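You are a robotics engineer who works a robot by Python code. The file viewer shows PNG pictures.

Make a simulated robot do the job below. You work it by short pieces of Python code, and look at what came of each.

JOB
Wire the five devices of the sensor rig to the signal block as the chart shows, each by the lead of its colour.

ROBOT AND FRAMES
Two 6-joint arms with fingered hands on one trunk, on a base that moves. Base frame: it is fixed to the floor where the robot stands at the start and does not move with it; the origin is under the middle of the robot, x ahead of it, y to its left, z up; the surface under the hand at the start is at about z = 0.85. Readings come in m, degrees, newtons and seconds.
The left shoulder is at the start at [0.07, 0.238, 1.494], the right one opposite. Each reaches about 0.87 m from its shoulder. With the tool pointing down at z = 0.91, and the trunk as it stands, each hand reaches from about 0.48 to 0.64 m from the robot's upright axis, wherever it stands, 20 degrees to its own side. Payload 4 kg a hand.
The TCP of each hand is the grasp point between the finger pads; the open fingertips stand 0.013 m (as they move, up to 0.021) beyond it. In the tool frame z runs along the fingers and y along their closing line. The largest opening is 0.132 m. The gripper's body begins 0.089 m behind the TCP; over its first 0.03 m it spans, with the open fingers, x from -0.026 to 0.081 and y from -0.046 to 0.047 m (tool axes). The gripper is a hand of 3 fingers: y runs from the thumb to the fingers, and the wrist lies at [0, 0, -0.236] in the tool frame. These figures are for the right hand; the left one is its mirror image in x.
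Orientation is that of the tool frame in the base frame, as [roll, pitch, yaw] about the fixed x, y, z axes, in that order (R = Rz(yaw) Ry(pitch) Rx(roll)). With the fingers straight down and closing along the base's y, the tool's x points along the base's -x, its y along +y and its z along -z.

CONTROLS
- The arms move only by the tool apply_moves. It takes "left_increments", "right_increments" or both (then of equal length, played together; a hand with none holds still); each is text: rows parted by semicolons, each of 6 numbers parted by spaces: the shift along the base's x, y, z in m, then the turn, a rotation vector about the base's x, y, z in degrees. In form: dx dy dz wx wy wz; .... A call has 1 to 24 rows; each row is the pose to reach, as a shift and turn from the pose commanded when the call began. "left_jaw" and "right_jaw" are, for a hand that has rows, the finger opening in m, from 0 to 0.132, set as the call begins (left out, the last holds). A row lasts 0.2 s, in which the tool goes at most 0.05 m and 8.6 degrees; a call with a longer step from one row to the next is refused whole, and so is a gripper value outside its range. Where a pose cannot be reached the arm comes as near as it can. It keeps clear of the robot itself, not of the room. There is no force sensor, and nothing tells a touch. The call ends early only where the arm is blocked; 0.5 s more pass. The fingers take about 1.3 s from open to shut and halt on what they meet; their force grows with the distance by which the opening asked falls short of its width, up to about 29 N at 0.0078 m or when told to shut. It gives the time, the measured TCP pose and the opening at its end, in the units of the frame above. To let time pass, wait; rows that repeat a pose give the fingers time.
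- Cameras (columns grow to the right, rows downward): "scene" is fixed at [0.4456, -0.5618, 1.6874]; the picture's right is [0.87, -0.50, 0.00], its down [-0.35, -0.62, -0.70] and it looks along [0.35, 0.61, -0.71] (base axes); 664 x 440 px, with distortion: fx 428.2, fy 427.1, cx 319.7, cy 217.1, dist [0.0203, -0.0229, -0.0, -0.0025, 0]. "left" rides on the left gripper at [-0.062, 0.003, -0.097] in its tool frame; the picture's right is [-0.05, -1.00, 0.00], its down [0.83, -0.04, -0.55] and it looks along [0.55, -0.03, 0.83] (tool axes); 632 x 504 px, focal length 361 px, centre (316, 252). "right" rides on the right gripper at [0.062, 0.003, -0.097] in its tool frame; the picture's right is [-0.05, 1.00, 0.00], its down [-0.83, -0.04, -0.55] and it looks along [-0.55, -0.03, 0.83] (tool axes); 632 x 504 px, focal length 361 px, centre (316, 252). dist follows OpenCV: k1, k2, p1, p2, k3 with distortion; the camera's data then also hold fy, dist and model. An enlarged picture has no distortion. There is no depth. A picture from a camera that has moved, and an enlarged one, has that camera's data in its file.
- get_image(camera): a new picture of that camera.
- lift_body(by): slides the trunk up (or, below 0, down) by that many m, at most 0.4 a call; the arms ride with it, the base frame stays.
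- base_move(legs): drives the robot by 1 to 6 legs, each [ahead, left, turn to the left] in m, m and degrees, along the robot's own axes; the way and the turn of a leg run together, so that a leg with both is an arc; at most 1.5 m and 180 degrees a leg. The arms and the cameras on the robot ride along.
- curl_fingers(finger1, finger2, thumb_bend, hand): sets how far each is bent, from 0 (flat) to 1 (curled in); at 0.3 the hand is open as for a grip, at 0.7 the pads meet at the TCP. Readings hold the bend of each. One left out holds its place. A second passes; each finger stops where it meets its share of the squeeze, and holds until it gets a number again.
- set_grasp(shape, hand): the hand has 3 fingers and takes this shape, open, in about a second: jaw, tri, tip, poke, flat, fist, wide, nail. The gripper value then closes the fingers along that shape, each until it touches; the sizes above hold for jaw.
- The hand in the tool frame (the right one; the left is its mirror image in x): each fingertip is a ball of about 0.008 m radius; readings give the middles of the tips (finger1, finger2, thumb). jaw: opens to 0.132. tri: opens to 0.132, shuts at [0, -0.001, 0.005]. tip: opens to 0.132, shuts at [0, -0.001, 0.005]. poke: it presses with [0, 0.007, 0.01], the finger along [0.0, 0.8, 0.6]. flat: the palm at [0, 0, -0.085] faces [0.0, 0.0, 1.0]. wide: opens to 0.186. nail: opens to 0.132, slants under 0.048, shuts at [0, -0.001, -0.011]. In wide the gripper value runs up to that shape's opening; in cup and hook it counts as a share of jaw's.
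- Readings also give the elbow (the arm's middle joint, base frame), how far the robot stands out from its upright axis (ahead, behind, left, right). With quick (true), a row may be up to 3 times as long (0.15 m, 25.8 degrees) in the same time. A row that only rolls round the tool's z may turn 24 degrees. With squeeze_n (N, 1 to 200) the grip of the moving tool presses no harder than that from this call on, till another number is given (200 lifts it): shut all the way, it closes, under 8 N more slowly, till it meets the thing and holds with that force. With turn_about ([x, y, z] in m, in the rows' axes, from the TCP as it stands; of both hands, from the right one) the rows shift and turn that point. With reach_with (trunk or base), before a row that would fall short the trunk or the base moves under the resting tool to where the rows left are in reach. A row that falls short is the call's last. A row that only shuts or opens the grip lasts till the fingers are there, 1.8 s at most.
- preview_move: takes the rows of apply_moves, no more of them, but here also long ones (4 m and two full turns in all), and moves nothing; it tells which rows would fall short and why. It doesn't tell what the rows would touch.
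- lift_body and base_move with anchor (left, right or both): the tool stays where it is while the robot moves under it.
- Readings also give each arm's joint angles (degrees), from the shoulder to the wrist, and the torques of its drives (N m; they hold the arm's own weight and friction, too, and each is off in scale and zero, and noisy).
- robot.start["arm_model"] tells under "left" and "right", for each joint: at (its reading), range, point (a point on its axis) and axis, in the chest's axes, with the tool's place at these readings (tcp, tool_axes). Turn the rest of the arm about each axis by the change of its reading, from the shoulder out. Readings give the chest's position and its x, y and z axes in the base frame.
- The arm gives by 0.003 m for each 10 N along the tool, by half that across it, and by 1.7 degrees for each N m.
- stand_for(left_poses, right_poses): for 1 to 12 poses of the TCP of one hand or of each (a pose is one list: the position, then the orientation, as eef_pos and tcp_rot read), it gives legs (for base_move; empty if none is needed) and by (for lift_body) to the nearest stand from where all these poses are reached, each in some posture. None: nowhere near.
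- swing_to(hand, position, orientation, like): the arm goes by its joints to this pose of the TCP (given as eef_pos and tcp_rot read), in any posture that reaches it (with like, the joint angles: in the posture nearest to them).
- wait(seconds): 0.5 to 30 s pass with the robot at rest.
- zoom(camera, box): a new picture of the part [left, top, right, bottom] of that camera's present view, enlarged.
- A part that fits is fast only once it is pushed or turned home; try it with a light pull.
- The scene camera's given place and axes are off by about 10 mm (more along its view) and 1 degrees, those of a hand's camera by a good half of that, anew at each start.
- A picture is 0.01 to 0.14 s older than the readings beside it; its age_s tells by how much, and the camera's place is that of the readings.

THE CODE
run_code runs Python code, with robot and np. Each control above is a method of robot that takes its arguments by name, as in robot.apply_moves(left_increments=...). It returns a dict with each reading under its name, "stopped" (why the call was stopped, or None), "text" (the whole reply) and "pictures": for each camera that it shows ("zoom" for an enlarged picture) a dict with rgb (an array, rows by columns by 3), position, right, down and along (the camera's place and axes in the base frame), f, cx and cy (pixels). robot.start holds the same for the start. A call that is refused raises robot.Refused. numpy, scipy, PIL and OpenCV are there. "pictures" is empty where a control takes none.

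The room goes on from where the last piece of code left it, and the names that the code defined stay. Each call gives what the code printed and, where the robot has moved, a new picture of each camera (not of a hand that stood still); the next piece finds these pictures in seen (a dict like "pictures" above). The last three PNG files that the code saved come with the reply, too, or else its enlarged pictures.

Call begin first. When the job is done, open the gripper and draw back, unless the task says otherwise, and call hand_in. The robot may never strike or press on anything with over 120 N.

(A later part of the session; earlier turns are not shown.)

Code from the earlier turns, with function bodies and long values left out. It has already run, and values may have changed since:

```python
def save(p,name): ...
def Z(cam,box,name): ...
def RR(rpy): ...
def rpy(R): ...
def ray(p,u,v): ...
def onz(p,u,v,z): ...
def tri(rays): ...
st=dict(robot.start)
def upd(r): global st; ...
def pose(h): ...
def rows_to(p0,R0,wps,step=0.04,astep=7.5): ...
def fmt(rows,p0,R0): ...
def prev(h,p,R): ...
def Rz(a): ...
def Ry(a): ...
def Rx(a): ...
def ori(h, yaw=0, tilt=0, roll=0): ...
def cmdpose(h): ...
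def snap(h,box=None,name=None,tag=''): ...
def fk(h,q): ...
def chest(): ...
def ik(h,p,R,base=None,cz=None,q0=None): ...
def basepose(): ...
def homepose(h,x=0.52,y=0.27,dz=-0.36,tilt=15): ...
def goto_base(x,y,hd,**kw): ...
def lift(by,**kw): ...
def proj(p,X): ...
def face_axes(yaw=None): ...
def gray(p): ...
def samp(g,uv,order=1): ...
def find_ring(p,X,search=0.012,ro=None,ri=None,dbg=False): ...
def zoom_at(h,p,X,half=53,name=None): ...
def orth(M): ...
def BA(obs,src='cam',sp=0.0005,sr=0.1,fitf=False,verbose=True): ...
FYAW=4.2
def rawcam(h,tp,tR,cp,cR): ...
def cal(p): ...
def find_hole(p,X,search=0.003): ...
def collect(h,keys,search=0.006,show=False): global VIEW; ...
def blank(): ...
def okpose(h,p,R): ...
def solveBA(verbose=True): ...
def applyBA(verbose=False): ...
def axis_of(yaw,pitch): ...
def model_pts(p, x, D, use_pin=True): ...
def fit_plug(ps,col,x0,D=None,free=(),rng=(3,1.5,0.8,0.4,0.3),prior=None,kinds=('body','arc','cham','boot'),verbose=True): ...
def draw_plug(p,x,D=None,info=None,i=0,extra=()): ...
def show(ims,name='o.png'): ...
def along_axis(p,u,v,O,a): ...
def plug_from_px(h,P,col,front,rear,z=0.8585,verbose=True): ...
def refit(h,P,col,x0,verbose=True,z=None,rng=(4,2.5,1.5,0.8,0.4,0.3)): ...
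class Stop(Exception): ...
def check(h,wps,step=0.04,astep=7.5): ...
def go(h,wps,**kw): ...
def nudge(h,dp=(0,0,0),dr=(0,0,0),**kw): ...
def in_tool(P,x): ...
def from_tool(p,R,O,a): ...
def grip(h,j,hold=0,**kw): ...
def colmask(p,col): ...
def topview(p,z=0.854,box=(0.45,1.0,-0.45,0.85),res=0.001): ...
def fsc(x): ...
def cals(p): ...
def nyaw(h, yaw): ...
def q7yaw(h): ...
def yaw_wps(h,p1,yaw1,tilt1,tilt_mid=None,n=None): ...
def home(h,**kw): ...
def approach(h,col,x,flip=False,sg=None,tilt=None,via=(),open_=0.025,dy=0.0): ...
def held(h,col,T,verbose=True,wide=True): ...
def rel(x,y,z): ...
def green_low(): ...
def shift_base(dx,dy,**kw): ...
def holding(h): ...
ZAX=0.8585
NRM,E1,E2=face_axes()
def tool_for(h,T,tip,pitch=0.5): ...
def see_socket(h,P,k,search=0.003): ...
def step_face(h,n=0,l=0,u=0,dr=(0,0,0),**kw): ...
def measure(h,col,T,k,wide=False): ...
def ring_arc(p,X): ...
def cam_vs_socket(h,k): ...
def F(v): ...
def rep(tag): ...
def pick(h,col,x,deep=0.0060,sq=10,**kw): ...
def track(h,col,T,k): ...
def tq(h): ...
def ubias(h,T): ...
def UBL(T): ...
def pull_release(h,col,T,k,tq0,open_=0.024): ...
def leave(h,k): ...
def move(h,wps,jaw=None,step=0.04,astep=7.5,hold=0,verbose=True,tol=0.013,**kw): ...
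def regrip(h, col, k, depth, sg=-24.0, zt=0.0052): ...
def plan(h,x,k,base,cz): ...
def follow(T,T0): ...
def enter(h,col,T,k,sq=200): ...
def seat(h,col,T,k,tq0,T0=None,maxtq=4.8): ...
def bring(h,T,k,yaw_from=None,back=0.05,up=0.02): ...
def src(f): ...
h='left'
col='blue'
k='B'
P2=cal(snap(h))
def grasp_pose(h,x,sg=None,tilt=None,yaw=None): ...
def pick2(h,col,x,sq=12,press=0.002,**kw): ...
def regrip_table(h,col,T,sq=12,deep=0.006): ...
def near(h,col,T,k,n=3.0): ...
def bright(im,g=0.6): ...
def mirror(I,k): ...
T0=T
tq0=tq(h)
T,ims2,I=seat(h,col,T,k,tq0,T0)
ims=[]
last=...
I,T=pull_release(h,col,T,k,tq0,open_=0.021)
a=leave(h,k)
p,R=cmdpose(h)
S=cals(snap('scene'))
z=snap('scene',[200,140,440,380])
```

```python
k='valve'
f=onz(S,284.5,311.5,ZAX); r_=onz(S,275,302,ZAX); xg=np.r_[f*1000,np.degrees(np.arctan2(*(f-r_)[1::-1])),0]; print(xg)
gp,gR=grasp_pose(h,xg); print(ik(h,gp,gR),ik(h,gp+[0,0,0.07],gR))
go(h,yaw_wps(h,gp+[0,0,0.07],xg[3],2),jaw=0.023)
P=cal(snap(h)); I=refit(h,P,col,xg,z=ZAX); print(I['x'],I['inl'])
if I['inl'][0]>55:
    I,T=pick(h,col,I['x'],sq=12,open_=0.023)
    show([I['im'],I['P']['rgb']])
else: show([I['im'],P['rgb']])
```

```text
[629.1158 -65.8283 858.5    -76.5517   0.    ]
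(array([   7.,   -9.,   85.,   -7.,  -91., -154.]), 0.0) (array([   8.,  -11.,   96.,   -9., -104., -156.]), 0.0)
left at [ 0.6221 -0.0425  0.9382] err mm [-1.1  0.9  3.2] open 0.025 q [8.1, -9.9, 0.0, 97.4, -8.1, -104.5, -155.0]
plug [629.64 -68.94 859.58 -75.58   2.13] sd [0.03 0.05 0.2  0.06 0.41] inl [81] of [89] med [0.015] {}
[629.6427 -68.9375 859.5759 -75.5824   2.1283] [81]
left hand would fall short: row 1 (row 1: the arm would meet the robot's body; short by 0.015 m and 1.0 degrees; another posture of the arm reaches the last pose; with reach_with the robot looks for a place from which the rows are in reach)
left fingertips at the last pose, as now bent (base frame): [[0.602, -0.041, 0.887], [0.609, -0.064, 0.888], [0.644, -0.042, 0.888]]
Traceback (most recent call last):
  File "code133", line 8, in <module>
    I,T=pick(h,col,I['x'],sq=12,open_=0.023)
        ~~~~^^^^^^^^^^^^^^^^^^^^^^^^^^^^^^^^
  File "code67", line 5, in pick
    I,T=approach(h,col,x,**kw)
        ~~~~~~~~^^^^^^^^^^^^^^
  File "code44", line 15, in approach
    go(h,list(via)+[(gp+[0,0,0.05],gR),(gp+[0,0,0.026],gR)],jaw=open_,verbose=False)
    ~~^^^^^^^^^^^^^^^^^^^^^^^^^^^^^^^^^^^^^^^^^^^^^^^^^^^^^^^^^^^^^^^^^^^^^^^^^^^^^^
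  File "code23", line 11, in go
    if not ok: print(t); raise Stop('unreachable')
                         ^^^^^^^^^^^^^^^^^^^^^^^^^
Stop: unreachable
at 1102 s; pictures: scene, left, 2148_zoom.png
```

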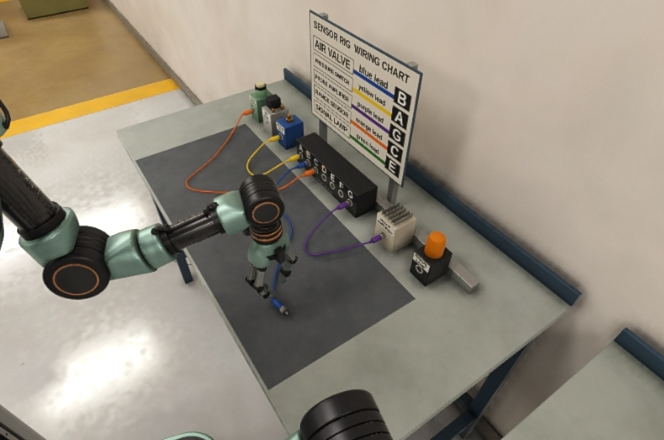

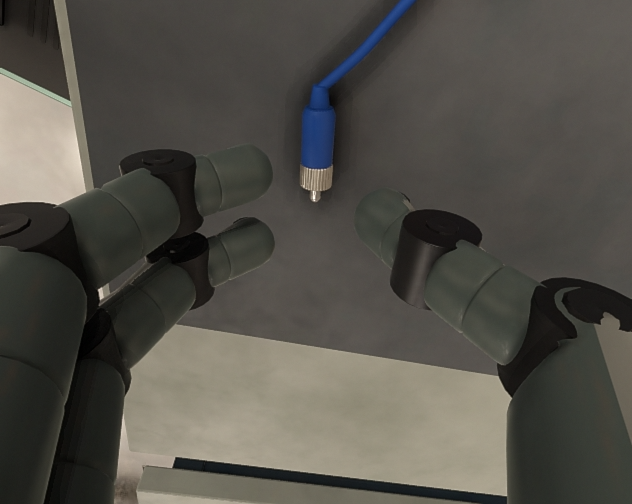

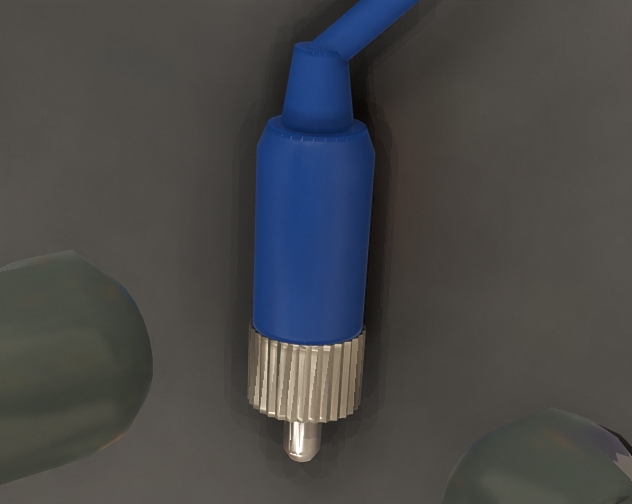

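```python
shift_base(-0.025,-0.075,anchor='left')
P=cal(snap(h)); I=refit(h,P,col,I['x'],z=ZAX)
I,T=pick(h,col,I['x'],sq=12,open_=0.023)
show([I['im'],I['P']['rgb']])
```

```text
base None [  0.1113  -0.1901 -12.    ]
plug [629.6  -69.04 859.86 -75.59   1.87] sd [0.03 0.05 0.2  0.06 0.41] inl [84] of [90] med [0.015] {}
plug [629.3  -69.29 859.17 -75.57   1.92] sd [0.03 0.05 0.17 0.06 0.43] inl [81] of [89] med [0.014] {}
plug [629.69 -69.09 859.36 -75.6    2.28] sd [0.03 0.05 0.16 0.06 0.43] inl [81] of [89] med [0.016] {}
plug [629.55 -69.74 859.05 -75.66   2.21] sd [0.03 0.05 0.15 0.06 0.41] inl [72] of [89] med [0.021] {}
tcp [ 0.623  -0.0486  0.8642] in tool [21.9035 -1.0243  5.9624] [ 1.    -0.    -0.003] 0.025
 deeper: tcp z 0.8648 T [22.4885 -0.6224  6.5345]
 deeper: tcp z 0.8648 T [23.0846 -1.2115  6.4181]
plug [628.79 -71.78 892.88 -76.67   4.22] sd [0.04 0.09 0.29 0.1  0.89] inl [50] of [59] med [0.026] {}
  in tool [23.9552  0.0024  5.6407] [ 0.9991  0.017  -0.0387] open 0.0134
 tips [[-0.0125, 0.0122, 0.0052], [0.0116, 0.0129, 0.004], [-0.0005, -0.0136, 0.0029]]
at 1110 s; pictures: scene, right, left, o.png
```

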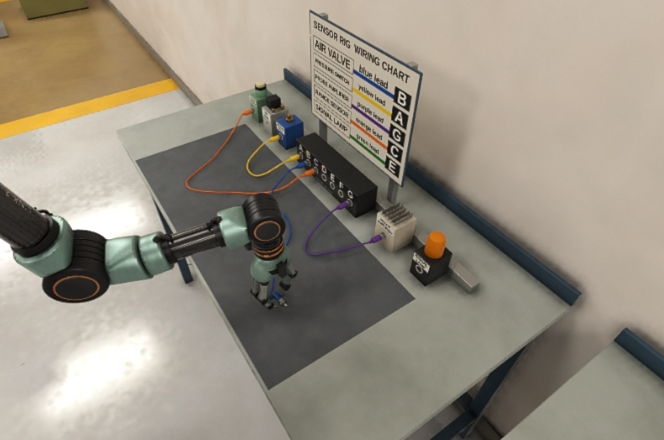

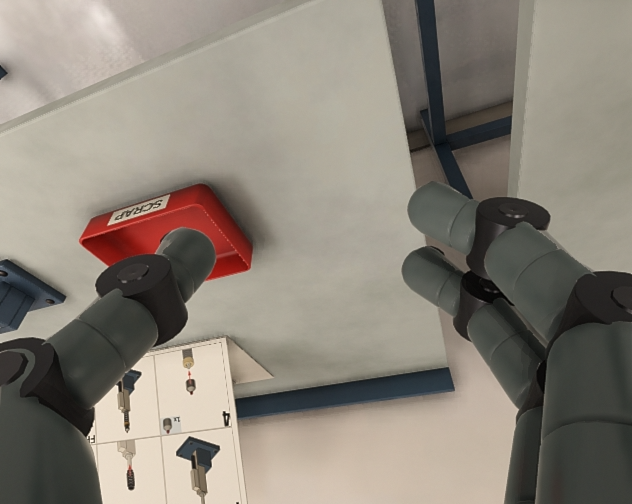

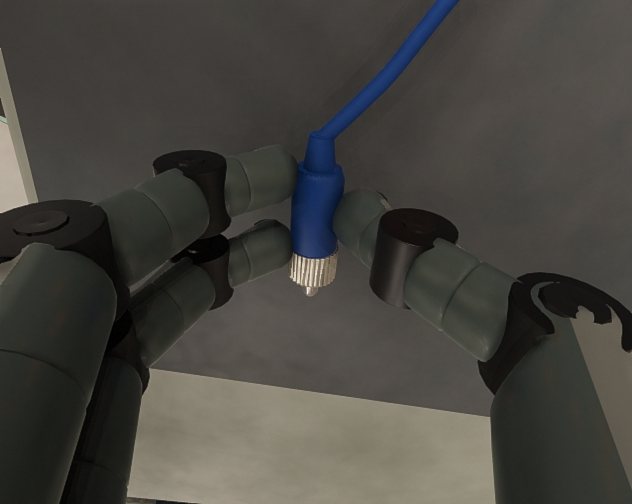

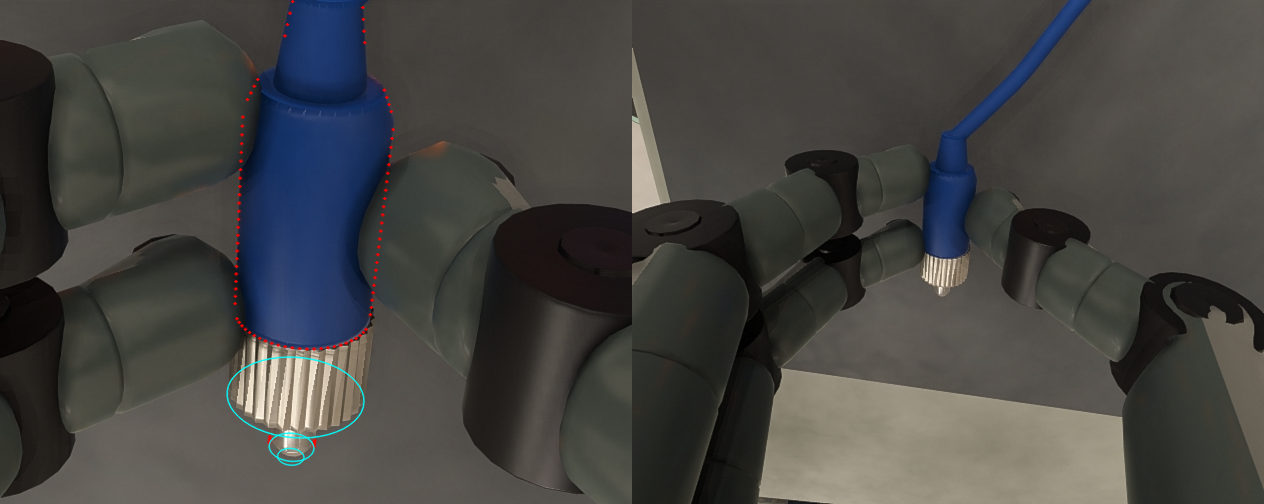

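```python
go(h,yaw_wps(h,[0.67,-0.02,1.06],-12,16),step=0.016,astep=6); holding(h)
goto_base(0.125,0.19,4); holding(h); print(pose(h)[0])
z1=snap('scene',[150,70,390,280])
goto_base(0.235,0.315,4); holding(h)
lift(-0.10); holding(h)
I,T=held(h,col,T)
z2=snap('scene',[150,70,390,280])
show([z1['rgb'],z2['rgb'],I['P']['rgb']])
```

```text
left at [ 0.6691 -0.0209  1.0587] err mm [-0.9 -0.9 -1.3] open 0.0133 q [12.9, 12.7, 0.0, 112.9, 13.4, -108.9, -84.8]
base None [0.1159, 0.1786, 3.2] [0.123, 0.1777, 1.4285]
[0.6111 0.4967 1.0596]
base None [0.2366, 0.3206, 4.4] [0.2403, 0.3181, 1.4277]
lift None [0.2396, 0.3178, 1.3279]
plug [748.89 646.11 960.77   3.64  15.68] sd [0.11 0.05 0.23 0.11 0.7 ] inl [42] of [53] med [0.027] {}
  in tool [23.7166 -0.0503  6.6618] [0.9999 0.0137 0.0103] open 0.012
at 1121 s; pictures: scene, right, left, o.png
```

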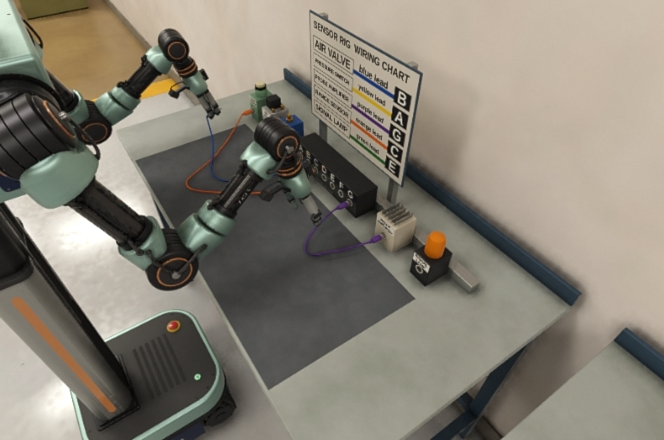

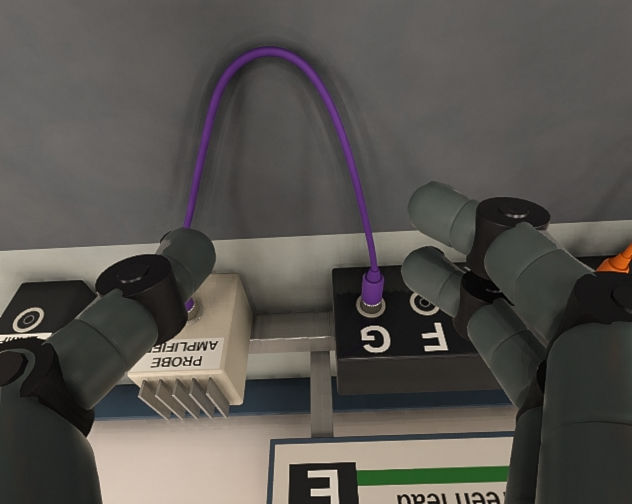

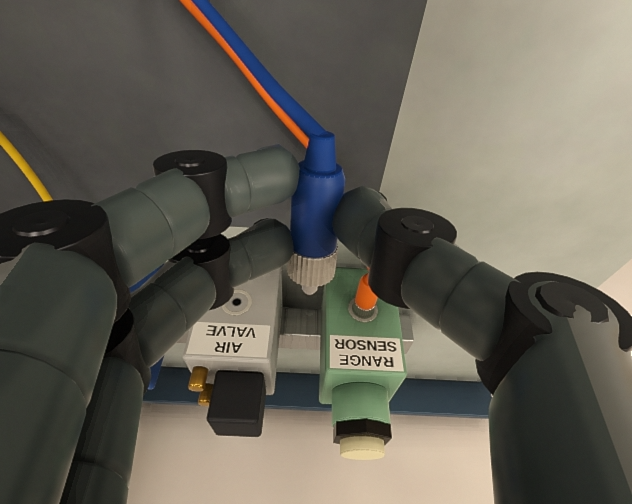

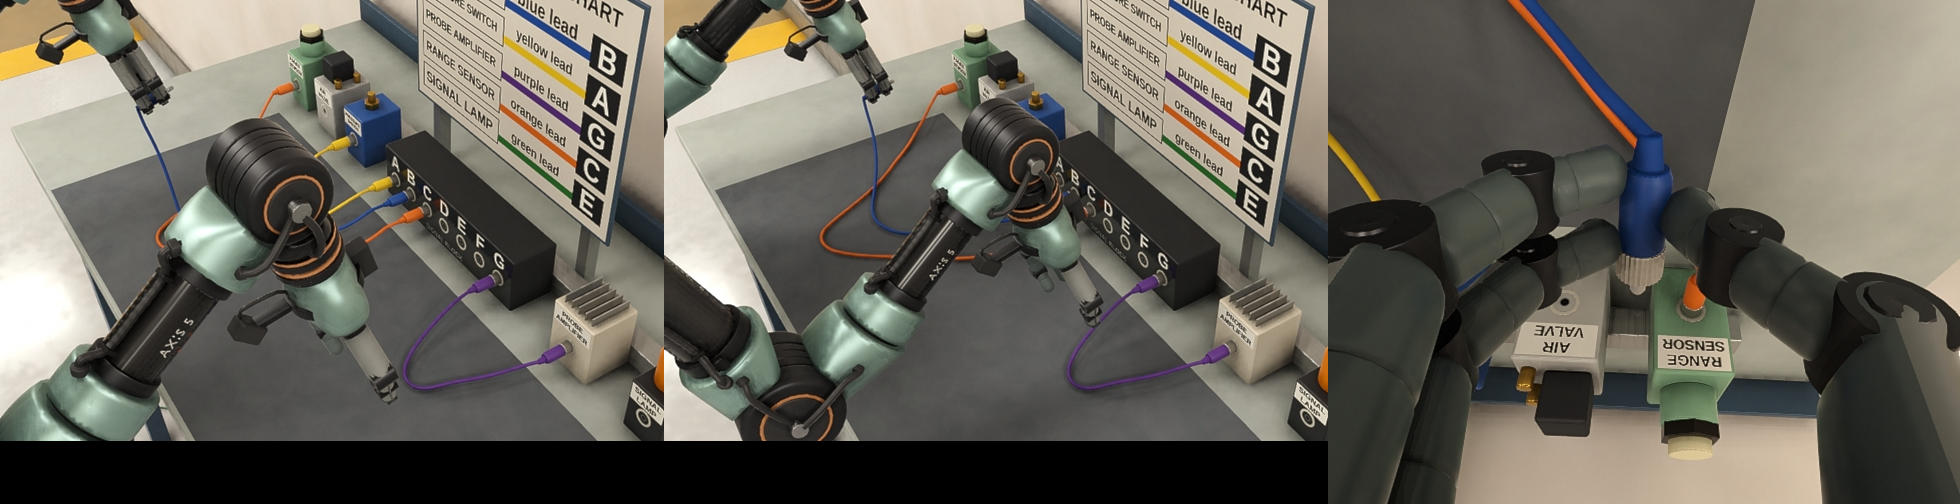

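```python
bring(h,T,k,back=0.03,up=0.015)
I,T=near(h,col,T,k); ims=[I['sock']]
def lineup(h,col,T,k,I,n=2.8,its=4,ub=0.25):
    ims=[]
    for it in range(its):
        l=I['l0'] if np.isfinite(I['l0']) else I['e'][1]*0.6
        nn=I['e'][0]
        u=I['e'][2] if not np.isfinite(I['n0']) else 0.6*I['e'][2]+0.4*(I['n0']-0.5-nn)
        print('   est n,l,u %.2f %.2f %.2f'%(nn,l,u))
        if abs(u-ub)<0.5 and abs(l)<0.7 and nn<n+0.8: break
        step_face(h,np.clip(nn-n,-1,2.2),np.clip(l,-1,1)*0.6,np.clip((u-ub)*0.7,-1.3,1.0),hold=1)
        holding(h); I,T=track(h,col,T,k); ims.append(I['sock'])
    return I,T,ims
I,T,im2=lineup(h,col,T,k,I); ims+=im2
show([ims[0],I['z']['rgb'],I['im']])
```

```text
left at [0.8373 0.6023 0.897 ] err mm [ 0.5  1.2 -0.3] open 0.012 q [39.9, -0.2, 0.0, 61.5, -0.2, -100.1, -89.2]
hole-tip n,l,u [18.61 -1.49  2.08] ring yaw,pitch [-0.1  0.8] inl [47] T [23.9  0.1  6.8] | hole-SK [-0.7  0.3  1.3] r 3.26 68 | ring (np.float64(9.805), 89)
hole-tip n,l,u [ 7.57 -0.42  1.42] ring yaw,pitch [0. 1.] inl [46] T [23.9  0.   6.8] | hole-SK [-0.6 -0.5  0.7] r 3.25 68 | ring (np.float64(9.812), 81)
t 1125.6 read n,l,u [ 3.51 -0.97 -1.1 ] image n0,l 3.14 -0.24 yaw,pitch [0.3 0.3] inl [44] T [23.8 -0.1  6.8] lag [-0.8 -2.7  1.9] tq [17.85, -0.2, -0.03, 5.99, 0.08, 0.02]
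   est n,l,u 3.51 -0.24 -1.01
t 1126.1 read n,l,u [ 3.57 -0.74 -1.09] image n0,l 3.22 -0.03 yaw,pitch [0.1 0.8] inl [44] T [23.9  0.   6.8] lag [ 0.1 -2.7  1.1] tq [17.34, -0.12, -0.02, 5.99, 0.12, -0.02]
   est n,l,u 3.57 -0.03 -0.99
t 1127.3 read n,l,u [ 3.11 -0.58 -0.66] image n0,l 3.10 0.15 yaw,pitch [-0.   0.8] inl [47] T [23.9  0.   6.8] lag [ 0.5 -2.6  0.7] tq [17.3, 0.6, -0.07, 6.3, 0.18, -0.08]
   est n,l,u 3.11 0.15 -0.60
t 1128.1 read n,l,u [2.89 0.48 0.88] image n0,l 3.36 0.67 yaw,pitch [0.3 0.2] inl [45] T [23.8 -0.1  6.8] lag [ 0.4 -1.3  1.5] tq [18.26, 0.63, 0.03, 5.8, 0.16, 0.04]
   est n,l,u 2.89 0.67 0.52
at 1128 s; pictures: scene, left, o.png
```

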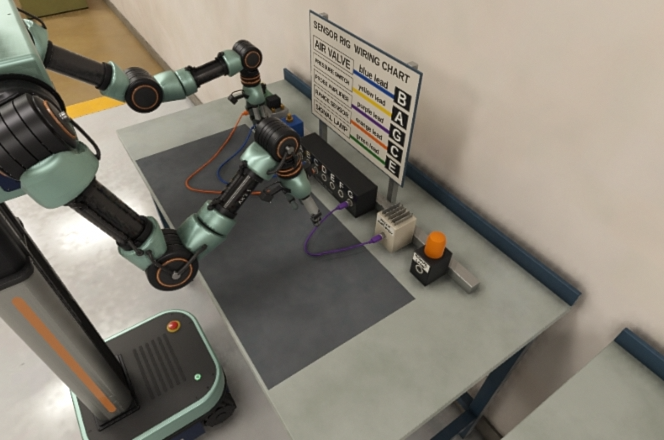

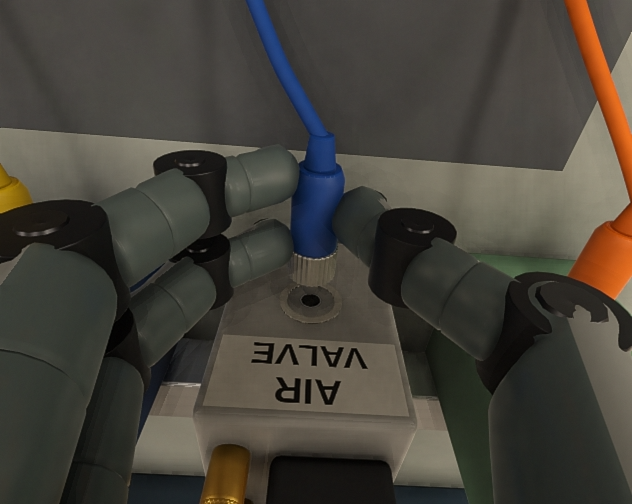

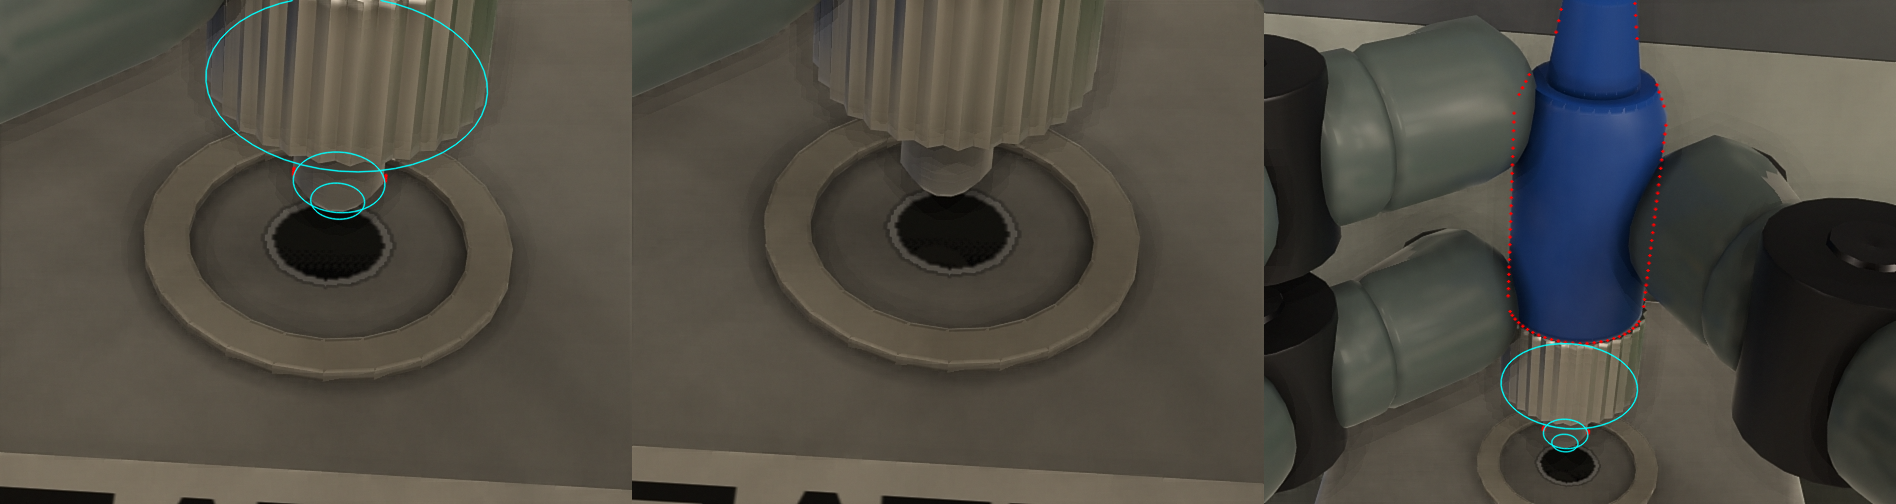

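```python
def push_in(h,col,T,k,n,l,u):
    T0=T; tq0=tq(h); ims=[]; ok=False
    for i in range(7):
        step_face(h,n,l,u); holding(h); I,T=track(h,col,T,k); ims.append(bright(I['z']['rgb'])); n=1.5; l=0; u=follow(T,T0)
        dep=I['n0'] if np.isfinite(I['n0']) else I['e'][0]+0.7
        if T[0][2]-T0[0][2]>0.0015 or abs(I['x'][4])>4.5 or abs(I['x'][3]-FYAW)>3.5: print('levered'); break
        if dep<-2.7 and I['e'][0]<-2.9 and abs(tq(h)-tq0)>0.6: ok=True; break
        if abs(tq(h)-tq0)>1.5: print('resistance at',dep); break
    return ok,I,T,T0,tq0,ims
def seat2(h,col,T,k,tq0,T0):
    grip(h,0.0,squeeze_n=18,hold=1); ims=[]; deps=[]
    for i in range(11):
        step_face(h,1.5,0,follow(T,T0)); holding(h); I,T=track(h,col,T,k); ims.append(bright(I['z']['rgb']))
        dep=I['n0'] if np.isfinite(I['n0']) else I['e'][0]+0.5; deps.append(dep); f=abs(tq(h)-tq0)
        if T[0][2]-T0[0][2]>0.0022 or abs(I['x'][4])>5: print('slipping'); return False,I,T,ims
        if len(deps)>1 and max(deps[-2:])<-8.9 and f>3.4: print('at the stop'); return True,I,T,ims
        if f>4.6: print('firm'); return dep<-8.9,I,T,ims
        if st[h+'_joint angles'][3]<20: print('arm stretched'); break
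    return False,I,T,ims
zpre=I['z']['rgb']
ok,I,T,T0,tq0,ims=push_in(h,col,T,k,2.8,0.35,0.25)
if ok:
    ok2,I,T,ims2=seat2(h,col,T,k,tq0,T0); ims+=ims2
print(ok,st[h+'_opening'])
show([bright(zpre,0.4),ims[-1],I['im']])
```

```text
t 1128.8 read n,l,u [ 0.01 -0.37  0.04] image n0,l 0.26 -0.19 yaw,pitch [0.2 0.2] inl [47] T [23.8 -0.   6.9] lag [ 0.4 -1.9  0.8] tq [17.89, 0.54, 0.0, 6.11, 0.11, -0.13]
t 1129.4 read n,l,u [-0.45 -0.72  1.38] image n0,l 0.01 -0.05 yaw,pitch [0.1 0.9] inl [49] T [23.9 -0.   6.8] lag [ 1.5 -2.2  2.4] tq [18.36, 0.63, 0.02, 5.77, 0.17, 0.05]
t 1129.8 read n,l,u [-1.35 -0.06 -0.8 ] image n0,l -1.08 0.00 yaw,pitch [0.1 1. ] inl [46] T [23.7 -0.   6.4] lag [ 1.9 -1.6  0.6] tq [18.26, -0.03, 0.0, 6.23, -0.01, 0.26]
t 1130.5 read n,l,u [-2.93 -0.06  0.09] image n0,l -2.42 0.03 yaw,pitch [0.4 1.5] inl [46] T [23.5 -0.2  6.3] lag [ 1.6 -1.4  1.7] tq [19.34, -0.36, -0.05, 6.41, 0.08, 0.77]
t 1131.0 read n,l,u [-3.16 -0.01 -0.16] image n0,l -2.76 0.03 yaw,pitch [-0.1  1.7] inl [46] T [23.4  0.   6.1] lag [ 2.8 -1.6  2. ] tq [19.94, 0.96, 0.0, 6.49, 0.08, 1.03]
t 1132.1 read n,l,u [-4.63  1.04 -0.03] image n0,l -4.28 0.04 yaw,pitch [-0.7  1.7] inl [45] T [23.2  0.   6.1] lag [ 2.6 -0.7  2.6] tq [21.09, 0.91, 0.02, 6.97, 0.03, 1.55]
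t 1132.6 read n,l,u [-6.    0.6   0.42] image n0,l -4.92 0.23 yaw,pitch [-1.1  1.8] inl [45] T [23.2  0.2  6.1] lag [ 2.7 -1.4  3.4] tq [21.63, 0.19, -0.08, 7.56, -0.12, 2.0]
t 1133.0 read n,l,u [-5.46  0.65 -0.2 ] image n0,l -5.16 0.03 yaw,pitch [-0.5 -0.4] inl [44] T [22.9 -0.1  6.9] lag [ 4.4 -0.9  2.2] tq [22.99, 0.01, -0.02, 7.83, 0.07, 2.24]
t 1133.4 read n,l,u [-6.27  0.93 -0.28] image n0,l -5.48 0.02 yaw,pitch [-0.2 -0.1] inl [43] T [22.7 -0.2  6.6] lag [ 5.  -0.5  2.4] tq [23.5, 1.03, -0.01, 8.37, 0.13, 2.82]
t 1134.1 read n,l,u [-7.18  0.21 -0.06] image n0,l -6.52 0.06 yaw,pitch [-0.4  1.1] inl [44] T [22.6 -0.2  6.1] lag [ 5.4 -1.3  3.2] tq [24.49, -0.03, -0.01, 8.7, 0.01, 3.42]
t 1134.6 read n,l,u [-10.57  -0.04   0.59] image n0,l -9.82 0.08 yaw,pitch [-0.7 -0.9] inl [45] T [22.7  0.   7. ] lag [ 3.6 -1.7  3.2] tq [22.93, 1.19, -0.01, 8.64, -0.03, 2.5]
t 1135.1 read n,l,u [-10.58  -0.     0.61] image n0,l -9.90 0.08 yaw,pitch [-0.7 -0.5] inl [44] T [22.6  0.   6.8] lag [ 5.  -1.7  3.5] tq [23.97, 0.8, -0.03, 8.39, -0.17, 2.94]
t 1135.5 read n,l,u [-10.7   -0.08   0.68] image n0,l -9.80 0.08 yaw,pitch [-0.7 -0.7] inl [44] T [22.6  0.   6.8] lag [ 6.4 -1.8  3.5] tq [24.89, 2.15, -0.01, 9.15, -0.24, 3.3]
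t 1136.0 read n,l,u [-10.44   0.72   0.6 ] image n0,l -10.15 0.02 yaw,pitch [-0.2  0.2] inl [46] T [22.3 -0.2  6.5] lag [ 7.8 -0.7  3.8] tq [25.58, 0.62, -0.01, 9.53, -0.24, 3.85]
at the stop
True 0.0118
at 1136 s; pictures: scene, left, o.png
```

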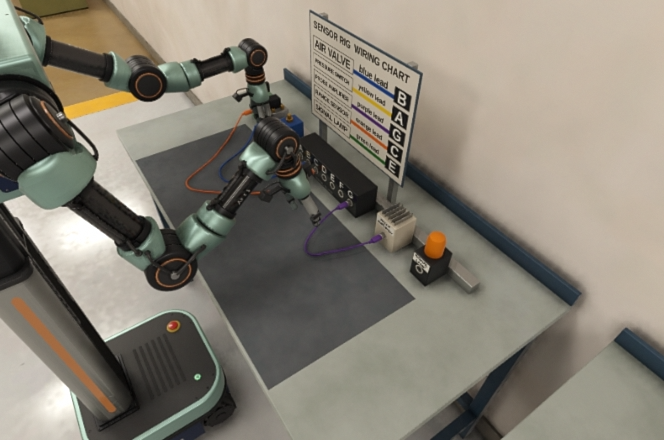

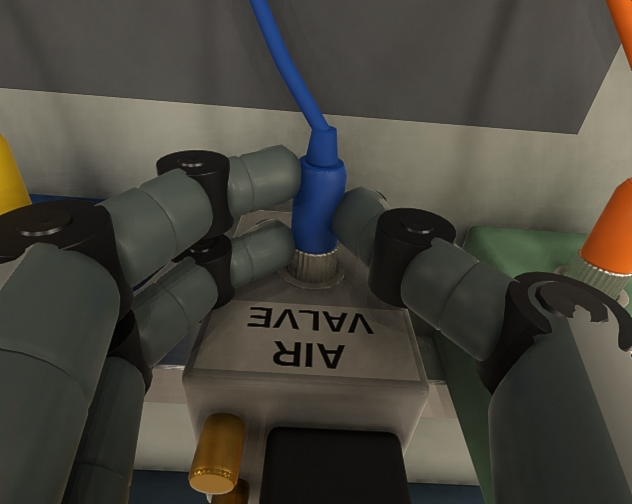

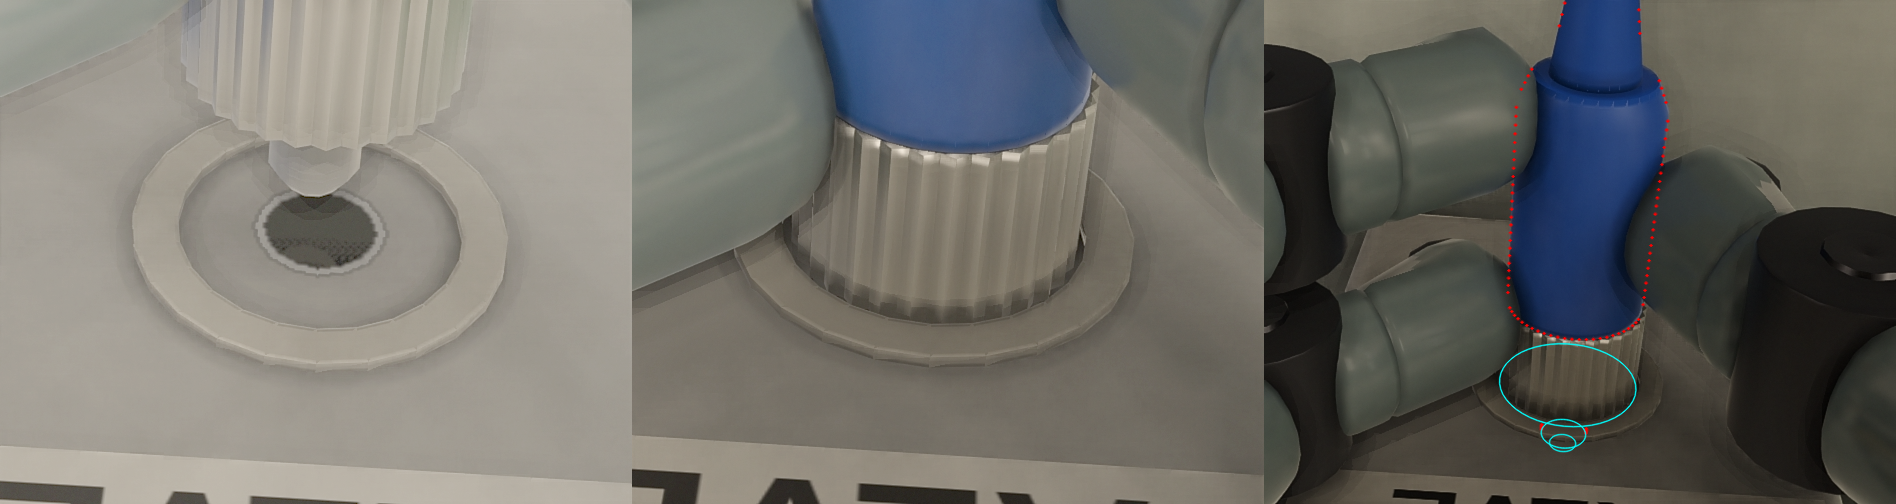

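```python
I,T=pull_release(h,col,T,k,tq0,open_=0.024)
z=bright(I['z']['rgb'])
a=leave(h,k)
p,R=cmdpose(h); go(h,[(p-NRM*0.03+[0,0,0.02],ori(h,4,12))])
lift(0.10)
home(h)
show([z,a])
```

```text
t 1136.5 read n,l,u [-10.53   0.24   0.43] image n0,l -10.04 0.08 yaw,pitch [-0.2  0. ] inl [46] T [22.6 -0.2  6.9] lag [ 0.5 -1.2  3.3] tq [21.4, 1.54, 0.01, 8.0, -0.21, 1.65]
t 1136.9 read n,l,u [-11.04   0.81   0.  ] image n0,l -10.14 0.06 yaw,pitch [-0.1 -0.1] inl [45] T [22.9 -0.2  7.3] lag [-1.  -0.6  2.7] tq [20.69, 0.64, -0.05, 7.69, -0.2, 0.76]
t 1137.3 read n,l,u [-10.59   0.44   0.38] image n0,l -10.11 0.09 yaw,pitch [-0.2 -0. ] inl [45] T [23.2 -0.2  7.4] lag [-1.6 -1.   3. ] tq [19.01, 0.36, -0.04, 6.77, -0.15, -0.25]
t 1137.8 read n,l,u [-10.31   0.6    0.33] image n0,l -9.96 0.11 yaw,pitch [-0.3 -0.5] inl [46] T [23.6 -0.1  7.7] lag [-2.1 -0.9  2.6] tq [16.79, 0.74, -0.03, 5.7, -0.13, -1.4]
t 1139.9 read n,l,u [-10.78   0.34   0.03] image n0,l -10.04 0.22 yaw,pitch [-1.  -0.4] inl [83] T [24.2  0.7  8.3] lag [ 0.3 -2.   1.7] tq [18.39, -0.19, -0.02, 5.84, 0.1, -0.01]
left at [0.8291 0.5993 0.9636] err mm [ 1.6  0.5 -2.1] open 0.0243 q [32.5, -0.4, 0.0, 85.7, -0.3, -106.1, -90.4]
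lift None [0.2406, 0.3185, 1.4279]
left at [0.7349 0.6305 1.0682] err mm [0.6 0.8 0.3] open 0.0243 q [16.1, 8.4, 0.0, 111.1, 9.3, -111.7, -86.9]
at 1146 s; pictures: scene, right, left, o.png
```

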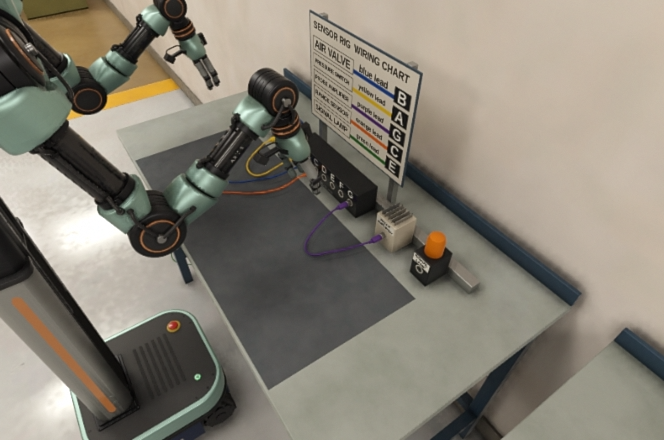

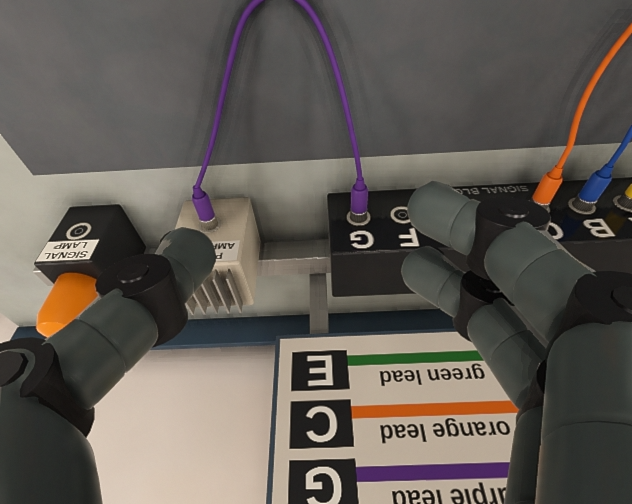

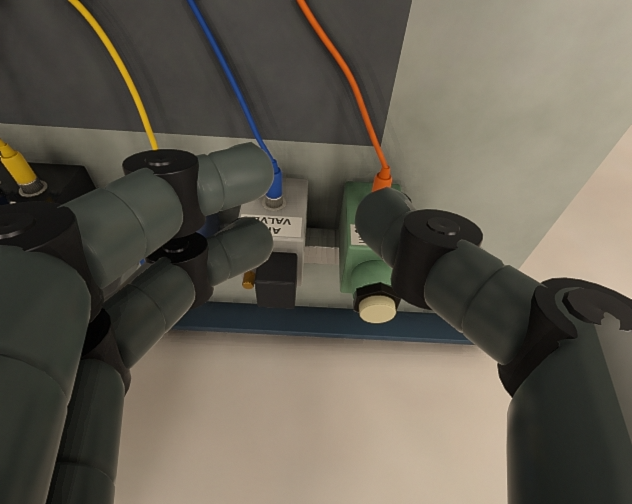

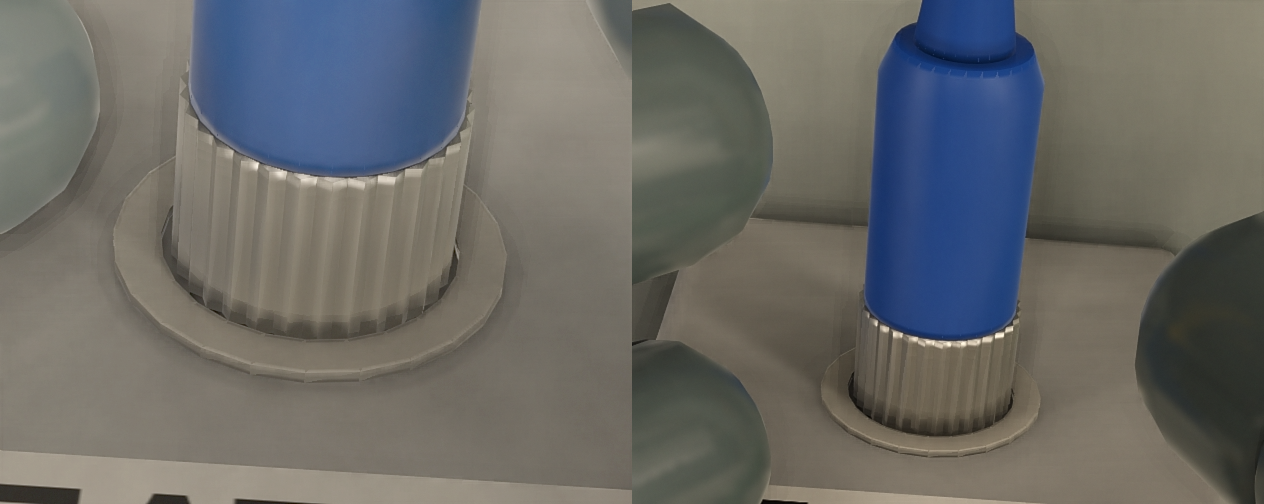

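```python
goto_base(-0.08,0.55,4)
z=snap('scene',[130,205,230,305]); S=cals(snap('scene'))
p,R=homepose('left'); go('left',[(p+[0.02,0.05,-0.1],ori('left',4,-5))],jaw=0.11)
P=cal(snap('left'))
show([z['rgb'],P['rgb']])
```

```text
base None [-0.0793, 0.5458, 4.3] [-0.0794, 0.5462, 1.4281]
left at [0.4397 0.9053 0.9672] err mm [ 0.7  1.3 -0.9] open 0.1022 q [29.1, 10.8, 0.0, 72.6, 9.5, -107.1, -93.6]
at 1150 s; pictures: scene, right, left, o.png
```

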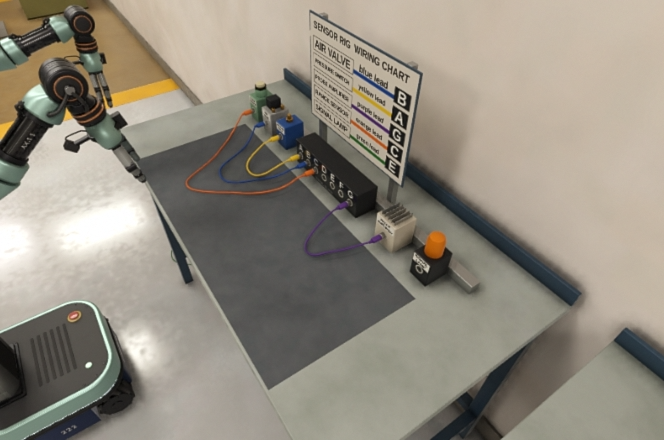

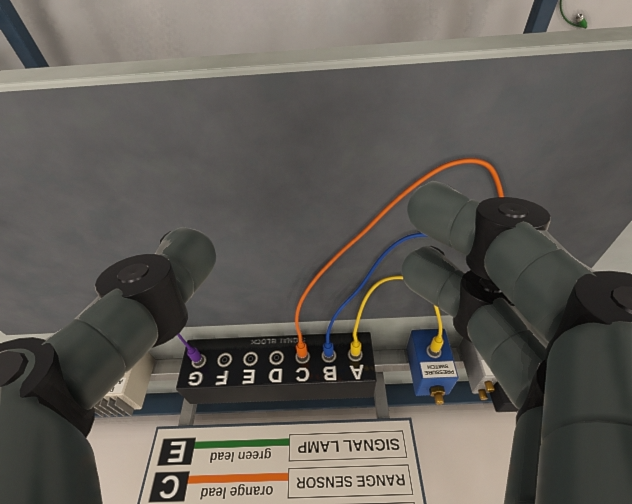

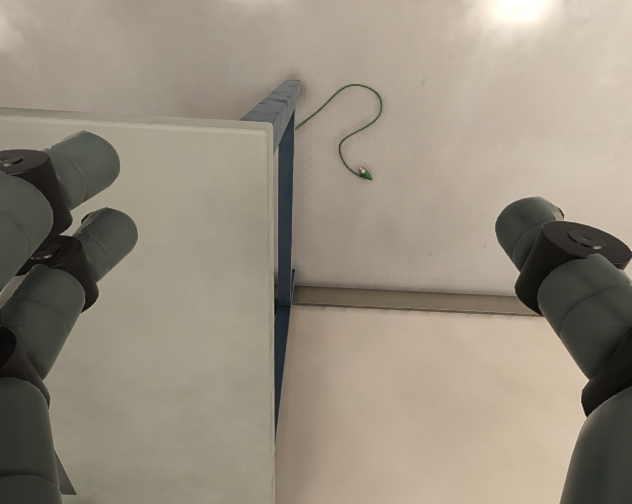

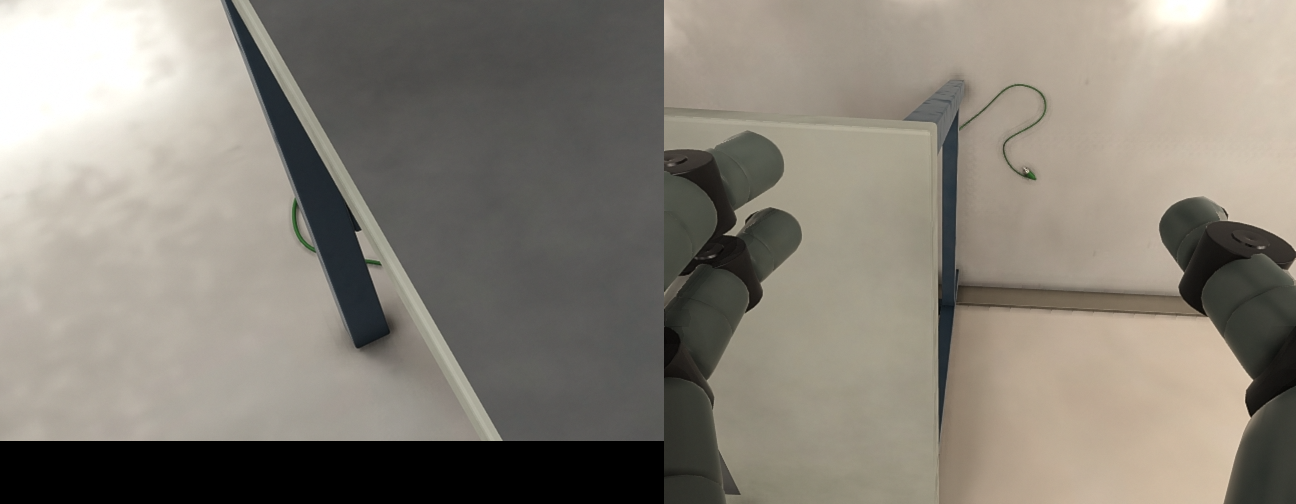

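```python
for uv in [(365,174),(350,86),(381,103),(341,148),(297,127),(298,82),(293,290),(545,297)]: print(uv,onz(P,*uv,0.005))
z1=cal(snap('left',[280,70,400,200])); z2=cal(snap('left',[340,150,390,195])); z3=cal(snap('right',[490,0,632,60]))
PR=cal(snap('right')); print(onz(PR,581,20,0.005),onz(PR,562,2,0.005))
show([z1['rgb'],z2['rgb'],z3['rgb']])
```

```text
(365, 174) [0.6962 1.0775 0.005 ]
(350, 86) [0.4659 0.9923 0.005 ]
(381, 103) [0.4968 1.083  0.005 ]
(341, 148) [0.6297 0.9944 0.005 ]
(297, 127) [0.5881 0.8627 0.005 ]
(298, 82) [0.4737 0.8539 0.005 ]
(293, 290) [1.1431 0.9042 0.005 ]
(545, 297) [1.0546 1.7989 0.005 ]
[0.6921 1.0766 0.005 ] [0.6504 1.0001 0.005 ]
at 1150 s; pictures: o.png
```

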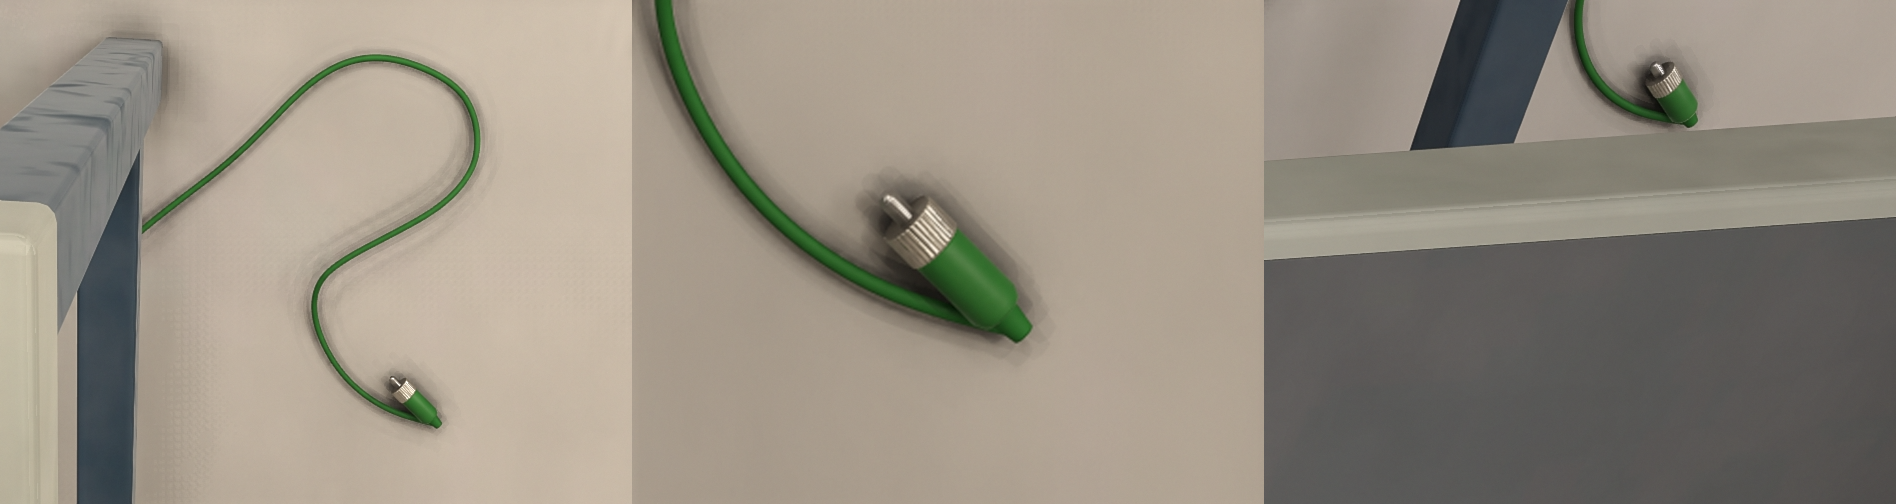

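```python
p,R=homepose('left'); go('left',yaw_wps('left',p+[-0.03,0.08,0],85,15),verbose=False)
P1=cal(snap('left'))
go('left',yaw_wps('left',p+[-0.03,0.08,0],130,5),verbose=False)
P2=cal(snap('left'))
home('left')
show([P1['rgb'][::-1,::-1],P2['rgb'][::-1,::-1]],'a.png')
t1=topview(P1,z=0,box=(-0.6,1.3,0.6,2.6),res=0.004); t2=topview(P2,z=0,box=(-0.6,1.3,0.6,2.6),res=0.004)
show([t1,t2],'b.png'); print(st['stands out'])
```

```text
left hand would fall short: row 2 (row 2: joint 5 at its end (1 is at the shoulder); short by 0.029 m and 20.0 degrees; the last pose is in reach with the trunk moved by 0.05 m; with reach_with the robot looks for a place from which the rows are in reach)
left fingertips at the last pose, as now bent (base frame): [[0.452, 0.918, 1.058], [0.454, 0.941, 1.064], [0.326, 0.94, 1.063]]
Traceback (most recent call last):
  File "code141", line 2, in <module>
    p,R=homepose('left'); go('left',yaw_wps('left',p+[-0.03,0.08,0],85,15),verbose=False)
                          ~~^^^^^^^^^^^^^^^^^^^^^^^^^^^^^^^^^^^^^^^^^^^^^^^^^^^^^^^^^^^^^
  File "code23", line 11, in go
    if not ok: print(t); raise Stop('unreachable')
                         ^^^^^^^^^^^^^^^^^^^^^^^^^
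Stop: unreachable
at 1150 s; pictures: scene
```

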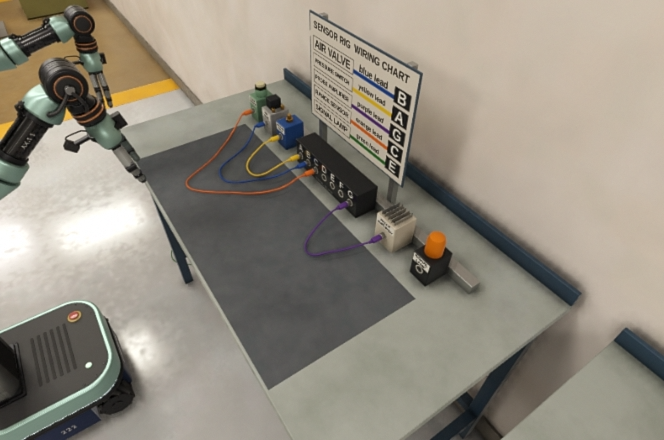

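```python
p,R=cmdpose('left'); go('left',yaw_wps('left',p,95,0),verbose=False)
P1=cal(snap('left'))
go('left',yaw_wps('left',p,4,0),verbose=False); home('left')
t1=topview(P1,z=0,box=(-0.6,1.3,0.6,2.6),res=0.004)
show([P1['rgb'][::-1,::-1],t1],'b.png'); print(st['stands out'])
```

```text
left at [0.4176 0.8518 1.0669] err mm [-1.4 -2.2 -2.1] open 0.1106 q [15.9, 7.7, 0.0, 111.4, 8.5, -111.8, -86.8]
[0.543, 0.259, 0.346, 0.346]
at 1158 s; pictures: scene, left, b.png
```

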